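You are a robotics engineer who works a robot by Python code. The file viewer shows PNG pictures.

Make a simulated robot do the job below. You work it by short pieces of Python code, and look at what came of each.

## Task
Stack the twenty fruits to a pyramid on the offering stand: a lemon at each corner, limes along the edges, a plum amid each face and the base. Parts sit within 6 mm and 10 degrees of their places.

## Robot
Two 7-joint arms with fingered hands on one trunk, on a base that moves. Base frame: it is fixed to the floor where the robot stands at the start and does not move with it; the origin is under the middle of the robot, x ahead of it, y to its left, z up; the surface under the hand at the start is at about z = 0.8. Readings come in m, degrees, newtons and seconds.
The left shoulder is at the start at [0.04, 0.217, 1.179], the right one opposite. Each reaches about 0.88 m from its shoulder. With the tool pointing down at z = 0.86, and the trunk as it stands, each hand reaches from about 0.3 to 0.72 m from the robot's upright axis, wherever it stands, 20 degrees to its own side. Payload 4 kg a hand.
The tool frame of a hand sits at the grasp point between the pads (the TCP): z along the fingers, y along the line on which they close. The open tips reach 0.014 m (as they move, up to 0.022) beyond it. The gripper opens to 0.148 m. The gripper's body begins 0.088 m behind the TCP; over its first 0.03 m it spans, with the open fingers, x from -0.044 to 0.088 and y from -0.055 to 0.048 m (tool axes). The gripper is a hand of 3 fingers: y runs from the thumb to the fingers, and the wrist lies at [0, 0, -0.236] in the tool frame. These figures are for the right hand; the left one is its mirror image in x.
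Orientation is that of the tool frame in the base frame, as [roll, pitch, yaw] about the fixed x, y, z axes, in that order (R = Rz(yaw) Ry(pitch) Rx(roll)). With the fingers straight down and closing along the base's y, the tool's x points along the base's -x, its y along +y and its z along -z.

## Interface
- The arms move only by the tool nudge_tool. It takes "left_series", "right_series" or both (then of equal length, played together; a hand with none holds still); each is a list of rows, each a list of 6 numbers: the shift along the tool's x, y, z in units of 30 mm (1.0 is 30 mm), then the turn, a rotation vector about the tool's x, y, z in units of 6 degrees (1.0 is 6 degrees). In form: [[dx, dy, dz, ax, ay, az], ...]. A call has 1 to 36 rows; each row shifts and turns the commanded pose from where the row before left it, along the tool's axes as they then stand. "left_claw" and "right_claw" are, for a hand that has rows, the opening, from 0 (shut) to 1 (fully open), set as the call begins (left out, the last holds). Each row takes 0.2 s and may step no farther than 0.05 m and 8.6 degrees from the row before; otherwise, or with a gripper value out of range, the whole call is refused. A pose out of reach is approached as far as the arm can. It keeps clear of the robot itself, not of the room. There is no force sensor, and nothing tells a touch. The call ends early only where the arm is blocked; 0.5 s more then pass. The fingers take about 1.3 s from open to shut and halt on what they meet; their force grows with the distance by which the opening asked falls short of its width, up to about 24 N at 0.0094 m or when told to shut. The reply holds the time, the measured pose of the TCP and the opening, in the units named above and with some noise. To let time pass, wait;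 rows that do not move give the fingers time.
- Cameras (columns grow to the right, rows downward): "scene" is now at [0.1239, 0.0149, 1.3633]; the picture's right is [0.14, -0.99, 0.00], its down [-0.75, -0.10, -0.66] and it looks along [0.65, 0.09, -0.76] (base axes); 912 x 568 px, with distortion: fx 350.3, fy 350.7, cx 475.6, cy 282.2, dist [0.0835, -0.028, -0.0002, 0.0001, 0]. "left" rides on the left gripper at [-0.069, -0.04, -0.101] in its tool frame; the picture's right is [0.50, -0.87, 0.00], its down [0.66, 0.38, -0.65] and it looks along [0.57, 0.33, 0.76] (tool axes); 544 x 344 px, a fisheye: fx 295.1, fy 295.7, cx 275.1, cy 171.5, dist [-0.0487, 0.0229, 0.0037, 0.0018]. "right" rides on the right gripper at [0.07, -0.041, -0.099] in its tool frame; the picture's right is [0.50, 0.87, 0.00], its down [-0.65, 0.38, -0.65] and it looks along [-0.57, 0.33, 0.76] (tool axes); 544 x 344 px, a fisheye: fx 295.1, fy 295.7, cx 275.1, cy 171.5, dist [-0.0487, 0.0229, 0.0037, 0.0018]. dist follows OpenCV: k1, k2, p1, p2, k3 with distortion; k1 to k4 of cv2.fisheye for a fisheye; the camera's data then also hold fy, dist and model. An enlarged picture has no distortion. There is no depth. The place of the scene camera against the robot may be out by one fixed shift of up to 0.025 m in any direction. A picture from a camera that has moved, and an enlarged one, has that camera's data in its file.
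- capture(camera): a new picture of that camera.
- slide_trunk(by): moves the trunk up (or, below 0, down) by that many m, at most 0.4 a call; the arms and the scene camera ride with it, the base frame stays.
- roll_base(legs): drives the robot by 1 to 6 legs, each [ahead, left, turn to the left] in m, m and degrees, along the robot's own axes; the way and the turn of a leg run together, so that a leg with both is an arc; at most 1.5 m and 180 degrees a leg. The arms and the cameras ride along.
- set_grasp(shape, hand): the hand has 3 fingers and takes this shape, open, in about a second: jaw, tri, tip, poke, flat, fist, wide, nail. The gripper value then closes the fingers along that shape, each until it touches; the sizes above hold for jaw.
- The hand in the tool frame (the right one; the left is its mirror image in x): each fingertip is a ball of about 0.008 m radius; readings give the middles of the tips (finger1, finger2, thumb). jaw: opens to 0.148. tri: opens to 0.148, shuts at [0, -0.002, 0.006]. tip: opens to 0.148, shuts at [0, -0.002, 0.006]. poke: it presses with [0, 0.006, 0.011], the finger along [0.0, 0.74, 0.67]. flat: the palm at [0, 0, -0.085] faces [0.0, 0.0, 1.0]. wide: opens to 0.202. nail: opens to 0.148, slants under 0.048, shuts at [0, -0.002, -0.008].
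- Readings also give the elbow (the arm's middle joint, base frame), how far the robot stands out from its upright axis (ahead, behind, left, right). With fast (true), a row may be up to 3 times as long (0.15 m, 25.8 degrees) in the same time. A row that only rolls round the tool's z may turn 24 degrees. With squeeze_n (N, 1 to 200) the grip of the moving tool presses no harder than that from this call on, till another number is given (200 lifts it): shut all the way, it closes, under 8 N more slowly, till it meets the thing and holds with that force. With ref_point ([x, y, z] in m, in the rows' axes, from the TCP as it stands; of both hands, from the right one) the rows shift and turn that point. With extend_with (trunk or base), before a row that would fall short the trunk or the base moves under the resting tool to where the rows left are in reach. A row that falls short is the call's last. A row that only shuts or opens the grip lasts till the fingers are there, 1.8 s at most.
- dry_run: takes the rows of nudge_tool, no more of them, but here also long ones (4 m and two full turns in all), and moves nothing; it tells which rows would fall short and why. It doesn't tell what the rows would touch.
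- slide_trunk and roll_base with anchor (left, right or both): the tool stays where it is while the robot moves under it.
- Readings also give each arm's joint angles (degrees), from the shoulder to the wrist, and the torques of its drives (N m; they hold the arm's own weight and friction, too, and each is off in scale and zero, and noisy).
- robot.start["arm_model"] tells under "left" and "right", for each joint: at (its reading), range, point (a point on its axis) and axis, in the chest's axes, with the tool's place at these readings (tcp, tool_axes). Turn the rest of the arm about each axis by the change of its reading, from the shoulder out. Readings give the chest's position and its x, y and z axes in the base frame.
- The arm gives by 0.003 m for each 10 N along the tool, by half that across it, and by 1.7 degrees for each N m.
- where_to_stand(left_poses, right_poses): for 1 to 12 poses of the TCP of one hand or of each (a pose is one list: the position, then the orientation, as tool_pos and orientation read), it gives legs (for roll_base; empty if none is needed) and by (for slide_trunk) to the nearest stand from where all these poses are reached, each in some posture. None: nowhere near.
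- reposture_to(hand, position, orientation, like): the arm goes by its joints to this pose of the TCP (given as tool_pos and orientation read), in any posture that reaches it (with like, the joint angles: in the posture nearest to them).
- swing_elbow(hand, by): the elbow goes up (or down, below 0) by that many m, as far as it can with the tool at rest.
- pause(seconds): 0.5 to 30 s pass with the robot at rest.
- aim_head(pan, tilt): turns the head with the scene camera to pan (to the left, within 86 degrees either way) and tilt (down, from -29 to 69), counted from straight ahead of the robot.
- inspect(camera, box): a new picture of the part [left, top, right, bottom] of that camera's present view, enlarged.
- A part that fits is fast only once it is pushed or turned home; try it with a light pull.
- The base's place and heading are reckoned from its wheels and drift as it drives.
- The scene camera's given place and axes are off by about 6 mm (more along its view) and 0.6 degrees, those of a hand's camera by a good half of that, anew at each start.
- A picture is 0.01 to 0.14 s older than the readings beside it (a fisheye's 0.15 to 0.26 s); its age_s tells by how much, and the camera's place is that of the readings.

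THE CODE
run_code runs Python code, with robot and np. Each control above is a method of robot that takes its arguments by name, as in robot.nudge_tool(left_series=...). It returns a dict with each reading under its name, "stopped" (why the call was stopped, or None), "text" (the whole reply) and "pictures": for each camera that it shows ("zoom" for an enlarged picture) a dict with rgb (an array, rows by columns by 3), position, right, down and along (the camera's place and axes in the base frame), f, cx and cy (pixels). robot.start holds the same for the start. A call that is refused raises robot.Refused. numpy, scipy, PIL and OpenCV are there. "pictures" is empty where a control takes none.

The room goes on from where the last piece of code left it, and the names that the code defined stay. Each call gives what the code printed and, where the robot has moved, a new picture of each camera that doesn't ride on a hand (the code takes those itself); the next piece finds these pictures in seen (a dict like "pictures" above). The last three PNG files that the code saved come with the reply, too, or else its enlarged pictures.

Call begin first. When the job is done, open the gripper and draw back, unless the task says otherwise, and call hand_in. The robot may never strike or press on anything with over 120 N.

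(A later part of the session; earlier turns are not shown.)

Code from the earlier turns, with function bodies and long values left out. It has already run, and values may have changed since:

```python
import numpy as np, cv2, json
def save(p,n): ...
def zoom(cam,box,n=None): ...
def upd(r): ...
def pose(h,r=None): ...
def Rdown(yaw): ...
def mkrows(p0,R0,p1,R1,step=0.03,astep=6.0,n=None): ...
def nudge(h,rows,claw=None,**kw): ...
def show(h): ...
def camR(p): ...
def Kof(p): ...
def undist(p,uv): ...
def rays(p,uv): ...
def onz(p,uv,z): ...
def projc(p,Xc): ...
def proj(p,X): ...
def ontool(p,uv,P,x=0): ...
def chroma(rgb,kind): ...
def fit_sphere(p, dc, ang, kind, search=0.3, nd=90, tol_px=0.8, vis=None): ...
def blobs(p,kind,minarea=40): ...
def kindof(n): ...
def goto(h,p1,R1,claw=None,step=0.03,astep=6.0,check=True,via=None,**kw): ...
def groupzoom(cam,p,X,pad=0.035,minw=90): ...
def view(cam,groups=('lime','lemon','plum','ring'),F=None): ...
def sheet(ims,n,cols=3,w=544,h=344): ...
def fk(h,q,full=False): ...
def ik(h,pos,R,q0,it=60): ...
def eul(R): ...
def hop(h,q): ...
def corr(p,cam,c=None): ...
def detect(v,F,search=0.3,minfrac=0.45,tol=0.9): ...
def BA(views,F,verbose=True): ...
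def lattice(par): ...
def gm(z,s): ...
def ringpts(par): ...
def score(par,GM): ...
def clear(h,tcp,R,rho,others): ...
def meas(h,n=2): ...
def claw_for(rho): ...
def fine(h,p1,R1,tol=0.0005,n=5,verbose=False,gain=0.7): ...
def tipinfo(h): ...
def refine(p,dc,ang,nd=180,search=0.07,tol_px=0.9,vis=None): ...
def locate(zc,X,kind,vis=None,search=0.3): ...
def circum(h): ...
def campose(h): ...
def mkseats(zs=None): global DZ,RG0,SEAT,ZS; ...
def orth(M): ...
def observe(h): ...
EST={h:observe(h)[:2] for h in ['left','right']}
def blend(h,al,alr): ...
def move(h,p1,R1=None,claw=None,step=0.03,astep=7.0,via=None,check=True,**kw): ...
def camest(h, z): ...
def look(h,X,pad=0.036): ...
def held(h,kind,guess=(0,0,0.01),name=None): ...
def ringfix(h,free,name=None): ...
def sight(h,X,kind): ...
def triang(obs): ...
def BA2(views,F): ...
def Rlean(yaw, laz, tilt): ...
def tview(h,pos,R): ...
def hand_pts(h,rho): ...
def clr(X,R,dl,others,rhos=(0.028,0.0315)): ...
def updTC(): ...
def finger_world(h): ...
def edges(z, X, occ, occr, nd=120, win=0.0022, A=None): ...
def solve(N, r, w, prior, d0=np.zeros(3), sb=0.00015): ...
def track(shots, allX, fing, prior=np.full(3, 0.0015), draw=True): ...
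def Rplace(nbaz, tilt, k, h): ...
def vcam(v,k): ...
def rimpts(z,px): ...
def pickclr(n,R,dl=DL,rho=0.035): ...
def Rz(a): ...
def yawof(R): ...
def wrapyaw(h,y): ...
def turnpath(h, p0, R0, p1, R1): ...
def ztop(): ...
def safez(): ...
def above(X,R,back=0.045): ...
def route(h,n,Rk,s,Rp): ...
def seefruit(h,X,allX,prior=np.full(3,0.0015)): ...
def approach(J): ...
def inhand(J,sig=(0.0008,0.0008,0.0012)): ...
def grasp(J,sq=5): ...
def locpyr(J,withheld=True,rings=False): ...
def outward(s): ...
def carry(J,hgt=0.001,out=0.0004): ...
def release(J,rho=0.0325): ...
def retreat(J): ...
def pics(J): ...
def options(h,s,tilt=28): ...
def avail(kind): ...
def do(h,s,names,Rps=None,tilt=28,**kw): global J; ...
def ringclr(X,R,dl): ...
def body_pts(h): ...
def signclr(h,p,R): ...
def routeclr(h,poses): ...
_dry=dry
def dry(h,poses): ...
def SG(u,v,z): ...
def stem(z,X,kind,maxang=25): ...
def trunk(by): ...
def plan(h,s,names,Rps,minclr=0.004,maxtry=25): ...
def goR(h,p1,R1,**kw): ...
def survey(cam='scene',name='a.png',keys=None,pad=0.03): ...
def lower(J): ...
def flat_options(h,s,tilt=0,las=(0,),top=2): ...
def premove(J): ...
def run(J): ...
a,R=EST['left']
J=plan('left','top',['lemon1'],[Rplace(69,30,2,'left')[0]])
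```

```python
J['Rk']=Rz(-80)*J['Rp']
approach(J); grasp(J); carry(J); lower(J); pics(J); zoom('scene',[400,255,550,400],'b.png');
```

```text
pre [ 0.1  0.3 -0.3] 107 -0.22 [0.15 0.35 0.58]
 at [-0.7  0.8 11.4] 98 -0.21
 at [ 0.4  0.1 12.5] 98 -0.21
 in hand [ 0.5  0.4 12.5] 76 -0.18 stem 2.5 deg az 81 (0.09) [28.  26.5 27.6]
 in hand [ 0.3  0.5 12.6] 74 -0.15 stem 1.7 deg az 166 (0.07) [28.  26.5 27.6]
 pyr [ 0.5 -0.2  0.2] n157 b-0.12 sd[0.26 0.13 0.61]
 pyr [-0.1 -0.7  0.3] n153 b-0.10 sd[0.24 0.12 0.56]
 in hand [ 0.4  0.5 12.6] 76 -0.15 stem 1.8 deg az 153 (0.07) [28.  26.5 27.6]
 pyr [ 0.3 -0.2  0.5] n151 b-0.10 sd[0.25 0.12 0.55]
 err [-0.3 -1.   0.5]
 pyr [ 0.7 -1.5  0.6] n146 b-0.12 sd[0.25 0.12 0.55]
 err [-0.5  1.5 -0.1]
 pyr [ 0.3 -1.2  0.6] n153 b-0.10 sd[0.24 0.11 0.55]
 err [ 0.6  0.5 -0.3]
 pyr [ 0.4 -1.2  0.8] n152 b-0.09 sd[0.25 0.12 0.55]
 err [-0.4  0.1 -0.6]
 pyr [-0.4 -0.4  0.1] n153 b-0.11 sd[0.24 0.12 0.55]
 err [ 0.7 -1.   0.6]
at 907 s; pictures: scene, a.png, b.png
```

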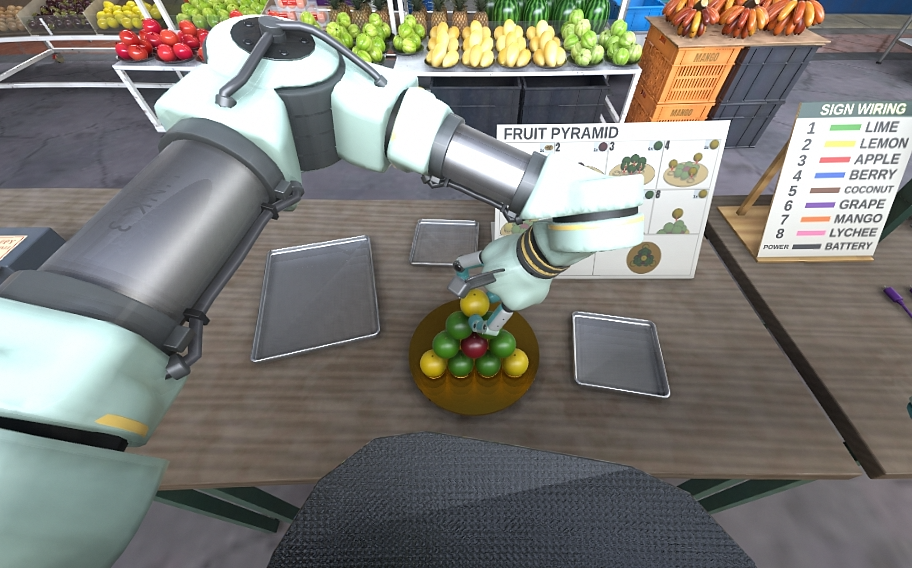

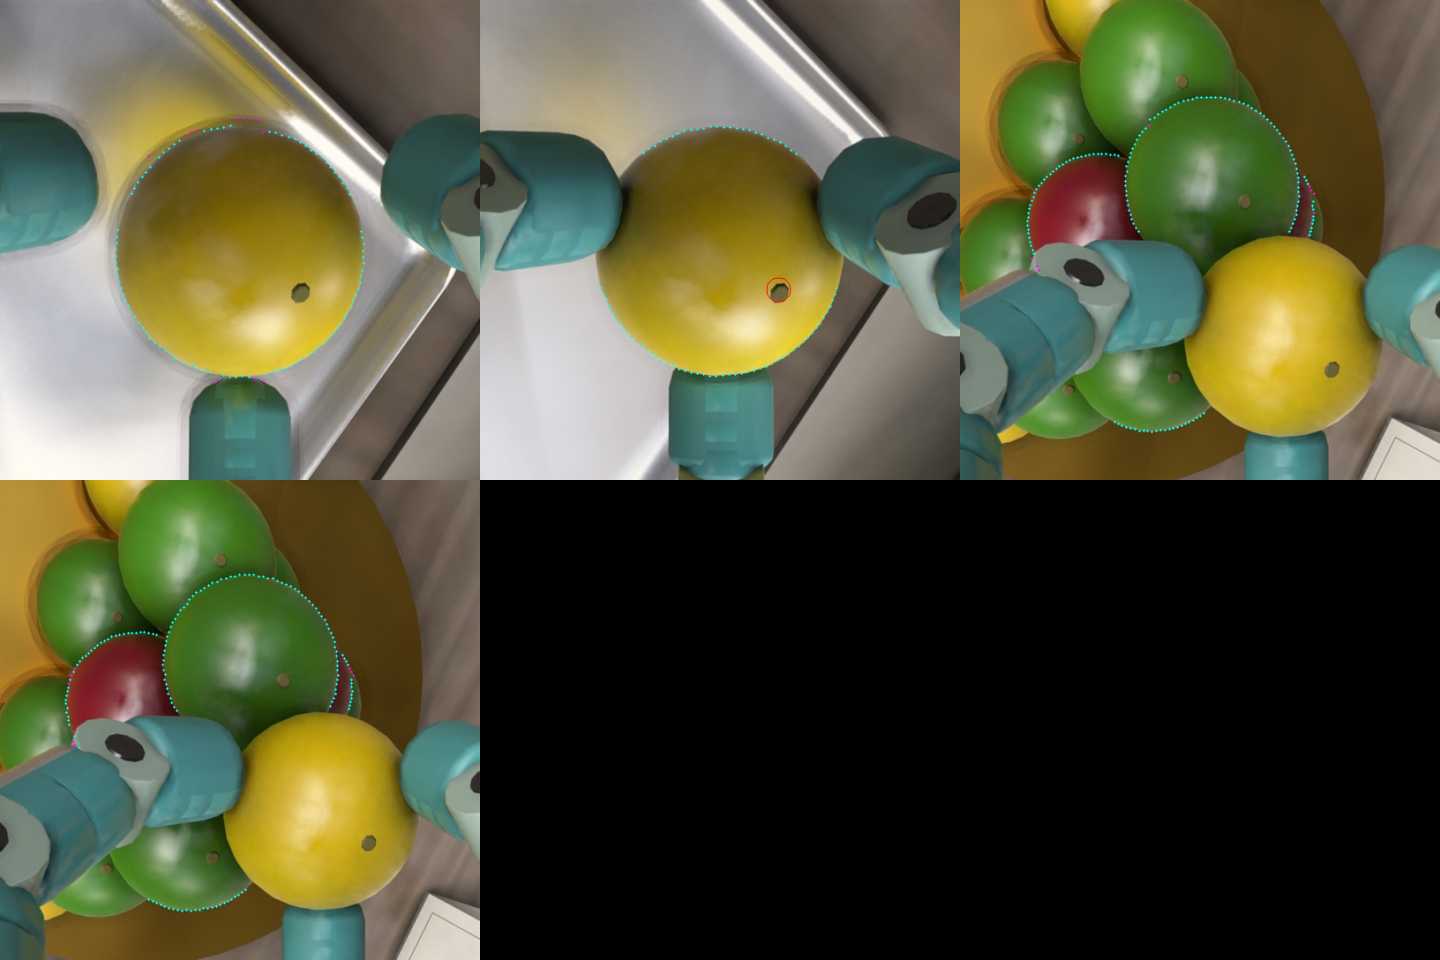

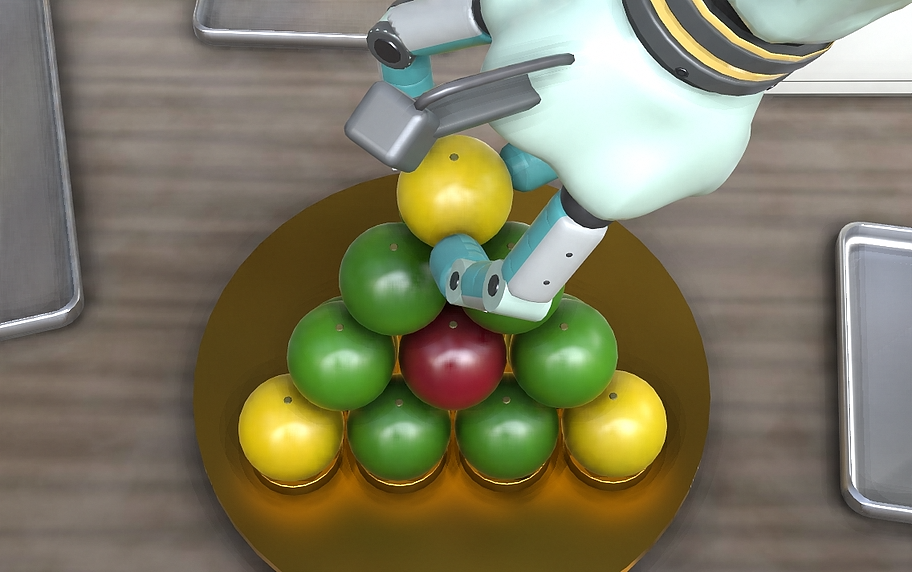

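```python
h='left'; ok=False
for it in range(8):
    d,ni,im=locpyr(J); a,R=EST[h]; e=a+R.apply(J['g'])-(J['tgt']+d); print(' err',(e*1000).round(1))
    if np.linalg.norm(e[:2])<0.0005 and -0.0007<e[2]<0.0004: ok=True; break
    move(h,a-e*0.55,R,step=0.002)
J['d']=d
if ok:
    J['ims']=[]; release(J); retreat(J); pics(J)
```

```text
pyr [-0.4 -0.4  0.1] n152 b-0.11 sd[0.24 0.11 0.55]
 err [ 0.7 -1.   0.6]
 pyr [0.1 0.2 0.1] n148 b-0.13 sd[0.25 0.12 0.56]
 err [-0.2 -1.3  0.2]
 pyr [-0.4 -0.1 -0.2] n152 b-0.13 sd[0.24 0.11 0.55]
 err [ 0.7 -0.6  0.4]
 pyr [-0.4 -0.7  0.1] n153 b-0.12 sd[0.24 0.11 0.55]
 err [0.4 0.2 0.1]
 let go: off seat [-0.  -0.1 -0.3] 91 stem 3.2 az 90 (0.07) [32.5 32.3 31.5]
at 916 s; pictures: scene, a.png
```

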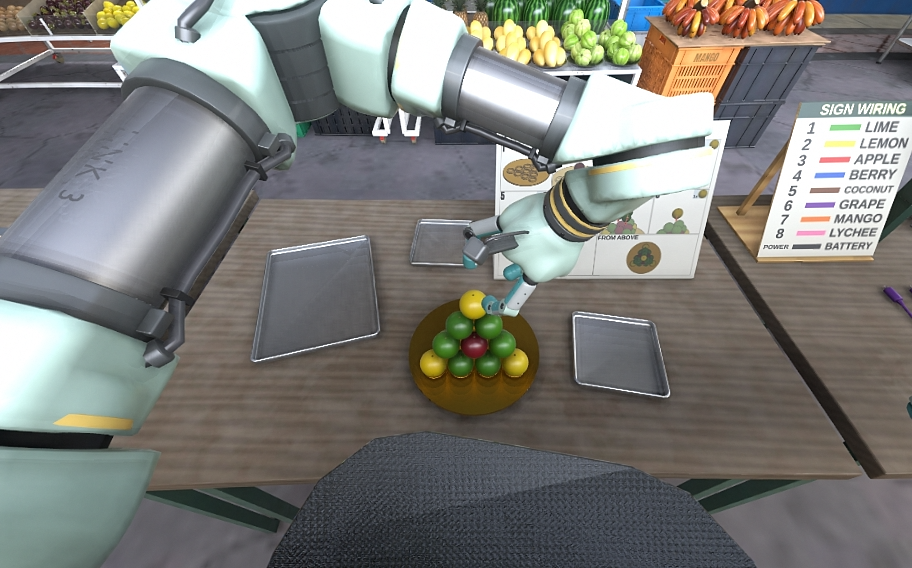

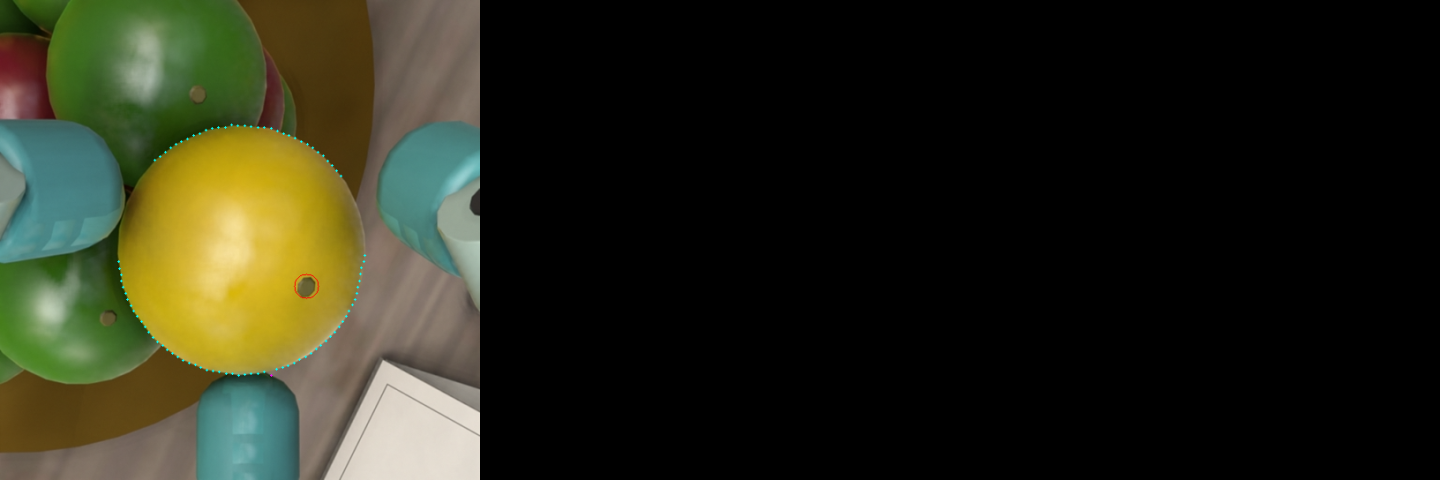

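```python
a,R=EST['left']; move('left',a+[0,0,0.035],R,step=0.015)
move('left',(0.56,0.27,1.06),R,step=0.02)
goR('left',np.array([0.60,0.22,1.02]),Rdown(85),claw=1.0)
_,v1=survey('left',None)
move('left',(0.58,0.32,1.06),Rdown(85)); goR('left',np.array([0.45,0.45,1.06]),Rdown(85))
goR('right',np.array([0.58,-0.09,1.02]),Rdown(90),claw=1.0)
_,v2=survey('right',None)
move('right',(0.52,-0.22,1.06),Rdown(90)); goR('right',np.array([0.38,-0.38,1.06]),Rdown(60))
sheet([v1,v2],'b.png',cols=2,w=700,h=700)
o1,_=survey(name=None); upd(robot.pause(seconds=30)); o2,_=survey()
print('max change mm',max(np.linalg.norm(o1[k][0]-o2[k][0]) for k in o1)*1000); show('left'); show('right')
```

```text
left common [-0.1 -0.6 -0.2] 642
  a5 plum [0. 0. 0.] 0 
  a1 lime [0. 0. 0.] 0 
  a4 lime [-0.2 -0.   0.2] 45 stem 2.0 az -83 (0.05)
  a7 lime [ 0.1 -0.   0. ] 44 stem 1.7 az -82 (0.04)
  a2 lime [0. 0. 0.] 0 
  a8 lime [ 0.1 -0.1  0. ] 8 
  a6 lime [0. 0. 0.] 0 
  a3 lemon [0. 0. 0.] 0 
  a0 lemon [-0.2  0.1  0.2] 57 stem 2.5 az 11 (0.05)
  a9 lemon [0.1 0.  0.1] 63 stem 6.9 az -128 (0.06)
  bL plum [-0.   0.2  0.1] 57 stem 2.0 az 180 (0.04)
  bN plum [0. 0. 0.] 0 
  bR plum [-0.1  0.1 -0. ] 9 
  bNR lime [0. 0. 0.] 0 
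  bF lime [ 0.1 -0.   0.1] 76 stem 1.0 az 0 (0.05)
  bNL lime [-0.1 -0.   0.2] 72 stem 13.5 az -56 (0.05)
  cNL lime [0.2 0.  0.1] 80 stem 1.2 az 37 (0.02)
  cF lime [-0.   0.2 -0.1] 103 stem 2.0 az -30 (0.04)
  cNR lime [-0.2  0.1 -0. ] 5 
  top lemon [0.2 0.  0. ] 67 stem 9.4 az 92 (0.04)
right common [ 0.3 -0.  -0.5] 598
  a5 plum [0. 0. 0.] 0 
  a1 lime [0. 0. 0.] 0 
  a4 lime [0. 0. 0.] 0 
  a7 lime [0. 0. 0.] 0 
  a2 lime [0. 0. 0.] 0 
  a8 lime [-0.   0.   0.1] 38 stem 2.1 az -135 (0.08)
  a6 lime [ 0.5 -0.4 -0.4] 22 stem 1.8 az 164 (0.08)
  a3 lemon [-0.1 -0.1  0.1] 61 stem 5.6 az 75 (0.05)
  a0 lemon [0. 0. 0.] 0 
  a9 lemon [0.4 0.3 0.4] 64 stem 7.7 az -123 (0.05)
  bL plum [0. 0. 0.] 0 
  bN plum [0. 0. 0.] 0 
  bR plum [0.1 0.  0. ] 54 stem 2.8 az 142 (0.04)
  bNR lime [-0. -0. -0.] 81 stem 3.4 az 159 (0.05)
  bF lime [ 0.1 -0.1 -0.2] 74 stem 0.0 az 0 (0.06)
  bNL lime [0. 0. 0.] 0 
  cNL lime [ 0.3  0.2 -0.1] 8 
  cF lime [-0.1  0.  -0.2] 95 stem 1.2 az -53 (0.06)
  cNR lime [0.2 0.1 0. ] 94 stem 1.4 az -149 (0.06)
  top lemon [-0.1 -0.1 -0.1] 70 stem 15.0 az -57 (0.02)
scene common [-0.8  0.1  1.4] 638
  a5 plum [0. 0. 0.] 0 
  a1 lime [-0.3  0.  -0.1] 23 stem 2.4 az -135 (0.10)
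  a4 lime [0. 0. 0.] 0 
  a7 lime [0. 0. 0.] 0 
  a2 lime [-0.9 -0.  -0.5] 36 stem 2.4 az 45 (0.10)
  a8 lime [0. 0. 0.] 0 
  a6 lime [0. 0. 0.] 0 
  a3 lemon [ 0.2 -0.3  0.2] 58 stem 6.4 az 88 (0.06)
  a0 lemon [0.2 0.1 0.1] 60 stem 1.2 az -37 (0.06)
  a9 lemon [0. 0. 0.] 0 
  bL plum [0. 0. 0.] 0 
  bN plum [-0.1 -0.  -0.1] 61 stem 1.5 az -9 (0.07)
  bR plum [0. 0. 0.] 0 
  bNR lime [ 0.1 -0.1  0.1] 81 stem 4.5 az 146 (0.10)
  bF lime [0. 0. 0.] 0 
  bNL lime [0.  0.1 0. ] 76 stem 1.8 az -124 (0.10)
  cNL lime [ 0. -0.  0.] 88 stem 1.7 az -153 (0.10)
  cF lime [0. 0. 0.] 0 
  cNR lime [-0.  0.  0.] 86 stem 1.5 az 180 (0.10)
  top lemon [-0.1 -0.  -0.1] 120 stem 3.2 az 86 (0.04)
scene common [-0.8  0.2  1.3] 655
  a5 plum [0. 0. 0.] 0 
  a1 lime [-0.3  0.  -0.1] 22 stem 2.4 az -135 (0.10)
  a4 lime [0. 0. 0.] 0 
  a7 lime [0. 0. 0.] 0 
  a2 lime [-0.8 -0.  -0.4] 28 stem 2.5 az 53 (0.10)
  a8 lime [0. 0. 0.] 0 
  a6 lime [0. 0. 0.] 0 
  a3 lemon [ 0.1 -0.3  0.1] 56 stem 6.2 az 83 (0.06)
  a0 lemon [0.2 0.1 0.2] 60 stem 1.3 az -22 (0.06)
  a9 lemon [0. 0. 0.] 0 
  bL plum [0. 0. 0.] 0 
  bN plum [-0.2 -0.  -0.1] 59 stem 1.0 az -14 (0.07)
  bR plum [0. 0. 0.] 0 
  bNR lime [ 0.1 -0.1  0.1] 77 stem 4.4 az 153 (0.10)
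  bF lime [0. 0. 0.] 0 
  bNL lime [0.  0.1 0. ] 79 stem 1.6 az -129 (0.10)
  cNL lime [0. 0. 0.] 88 stem 1.8 az -146 (0.10)
  cF lime [0. 0. 0.] 0 
  cNR lime [-0.  0.  0.] 86 stem 1.8 az -164 (0.10)
  top lemon [-0.1 -0.  -0.1] 119 stem 3.7 az 90 (0.04)
max change mm 0.12449681440077096
left [0.4494, 0.4505, 1.0603] [179.9, -0.2, -94.9] 0.1455 [127.9, 75.3, -117.1, 106.9, -118.9, 119.1, -15.2] t 967.8
right [0.379, -0.3815, 1.0596] [179.7, -0.1, -120.2] 0.1472 [113.2, 79.4, -94.3, 127.8, -120.2, 127.5, 34.6] t 967.8
at 968 s; pictures: scene, b.png, a.png
```

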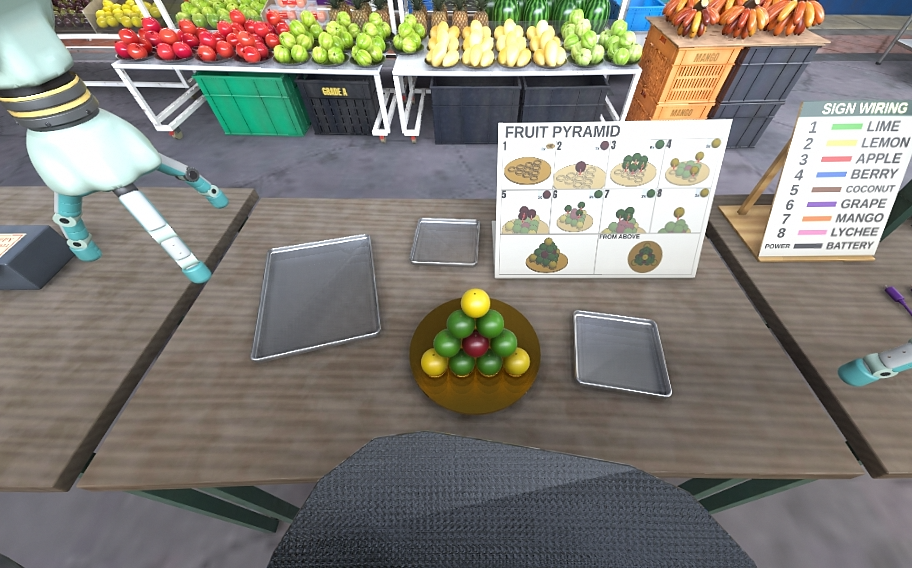

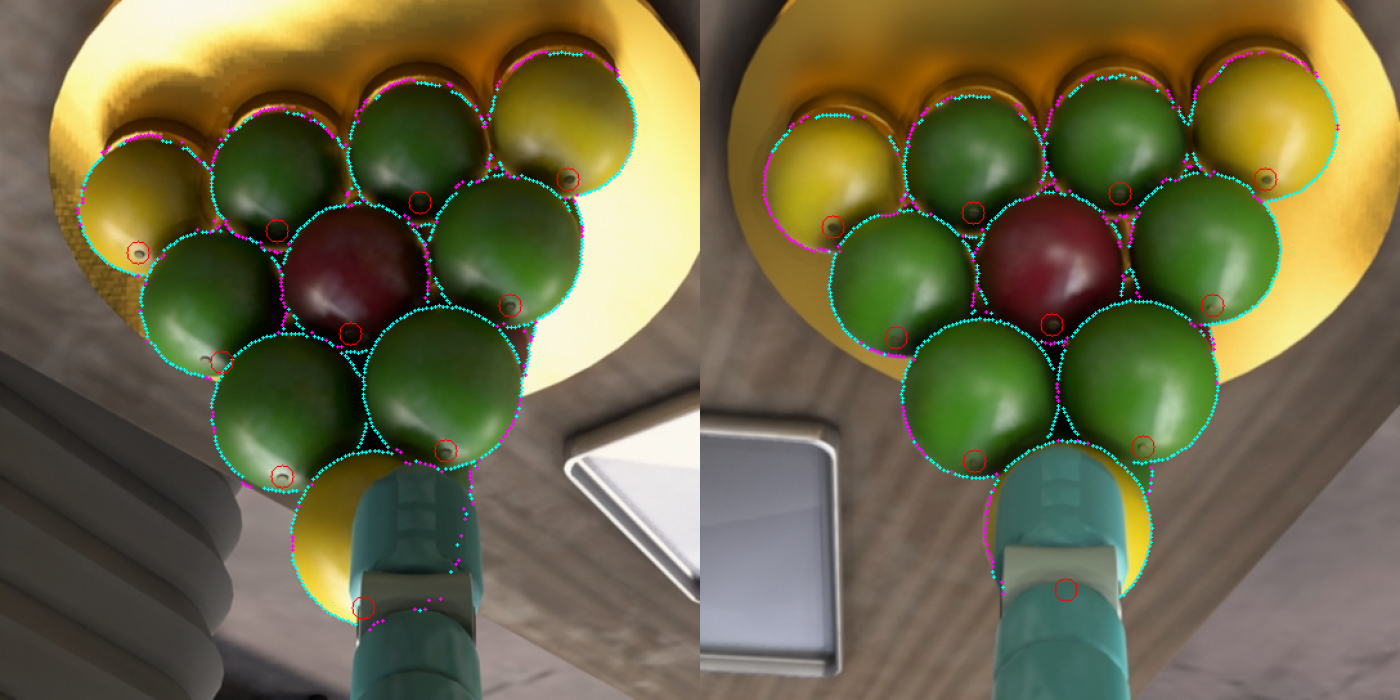

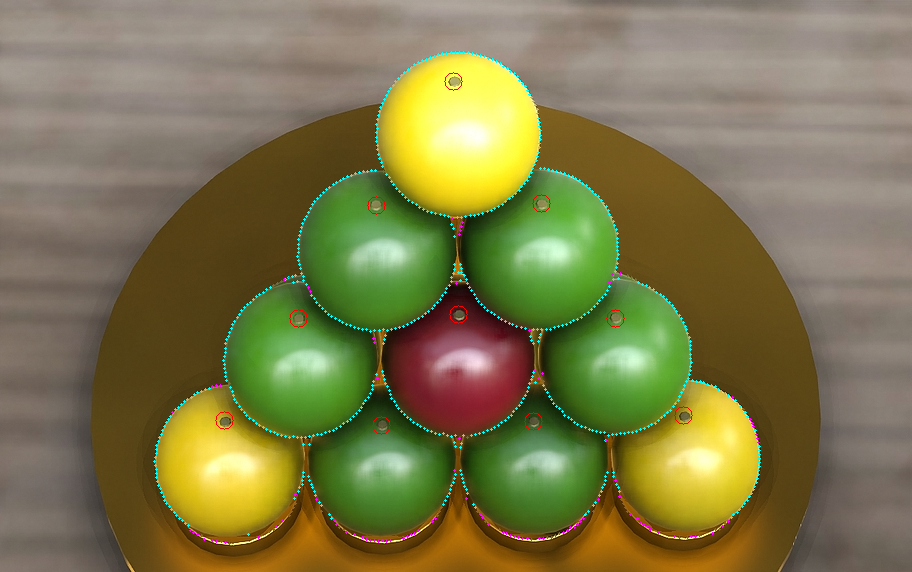

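Request:
hand_in()

```text
Handed in.
```

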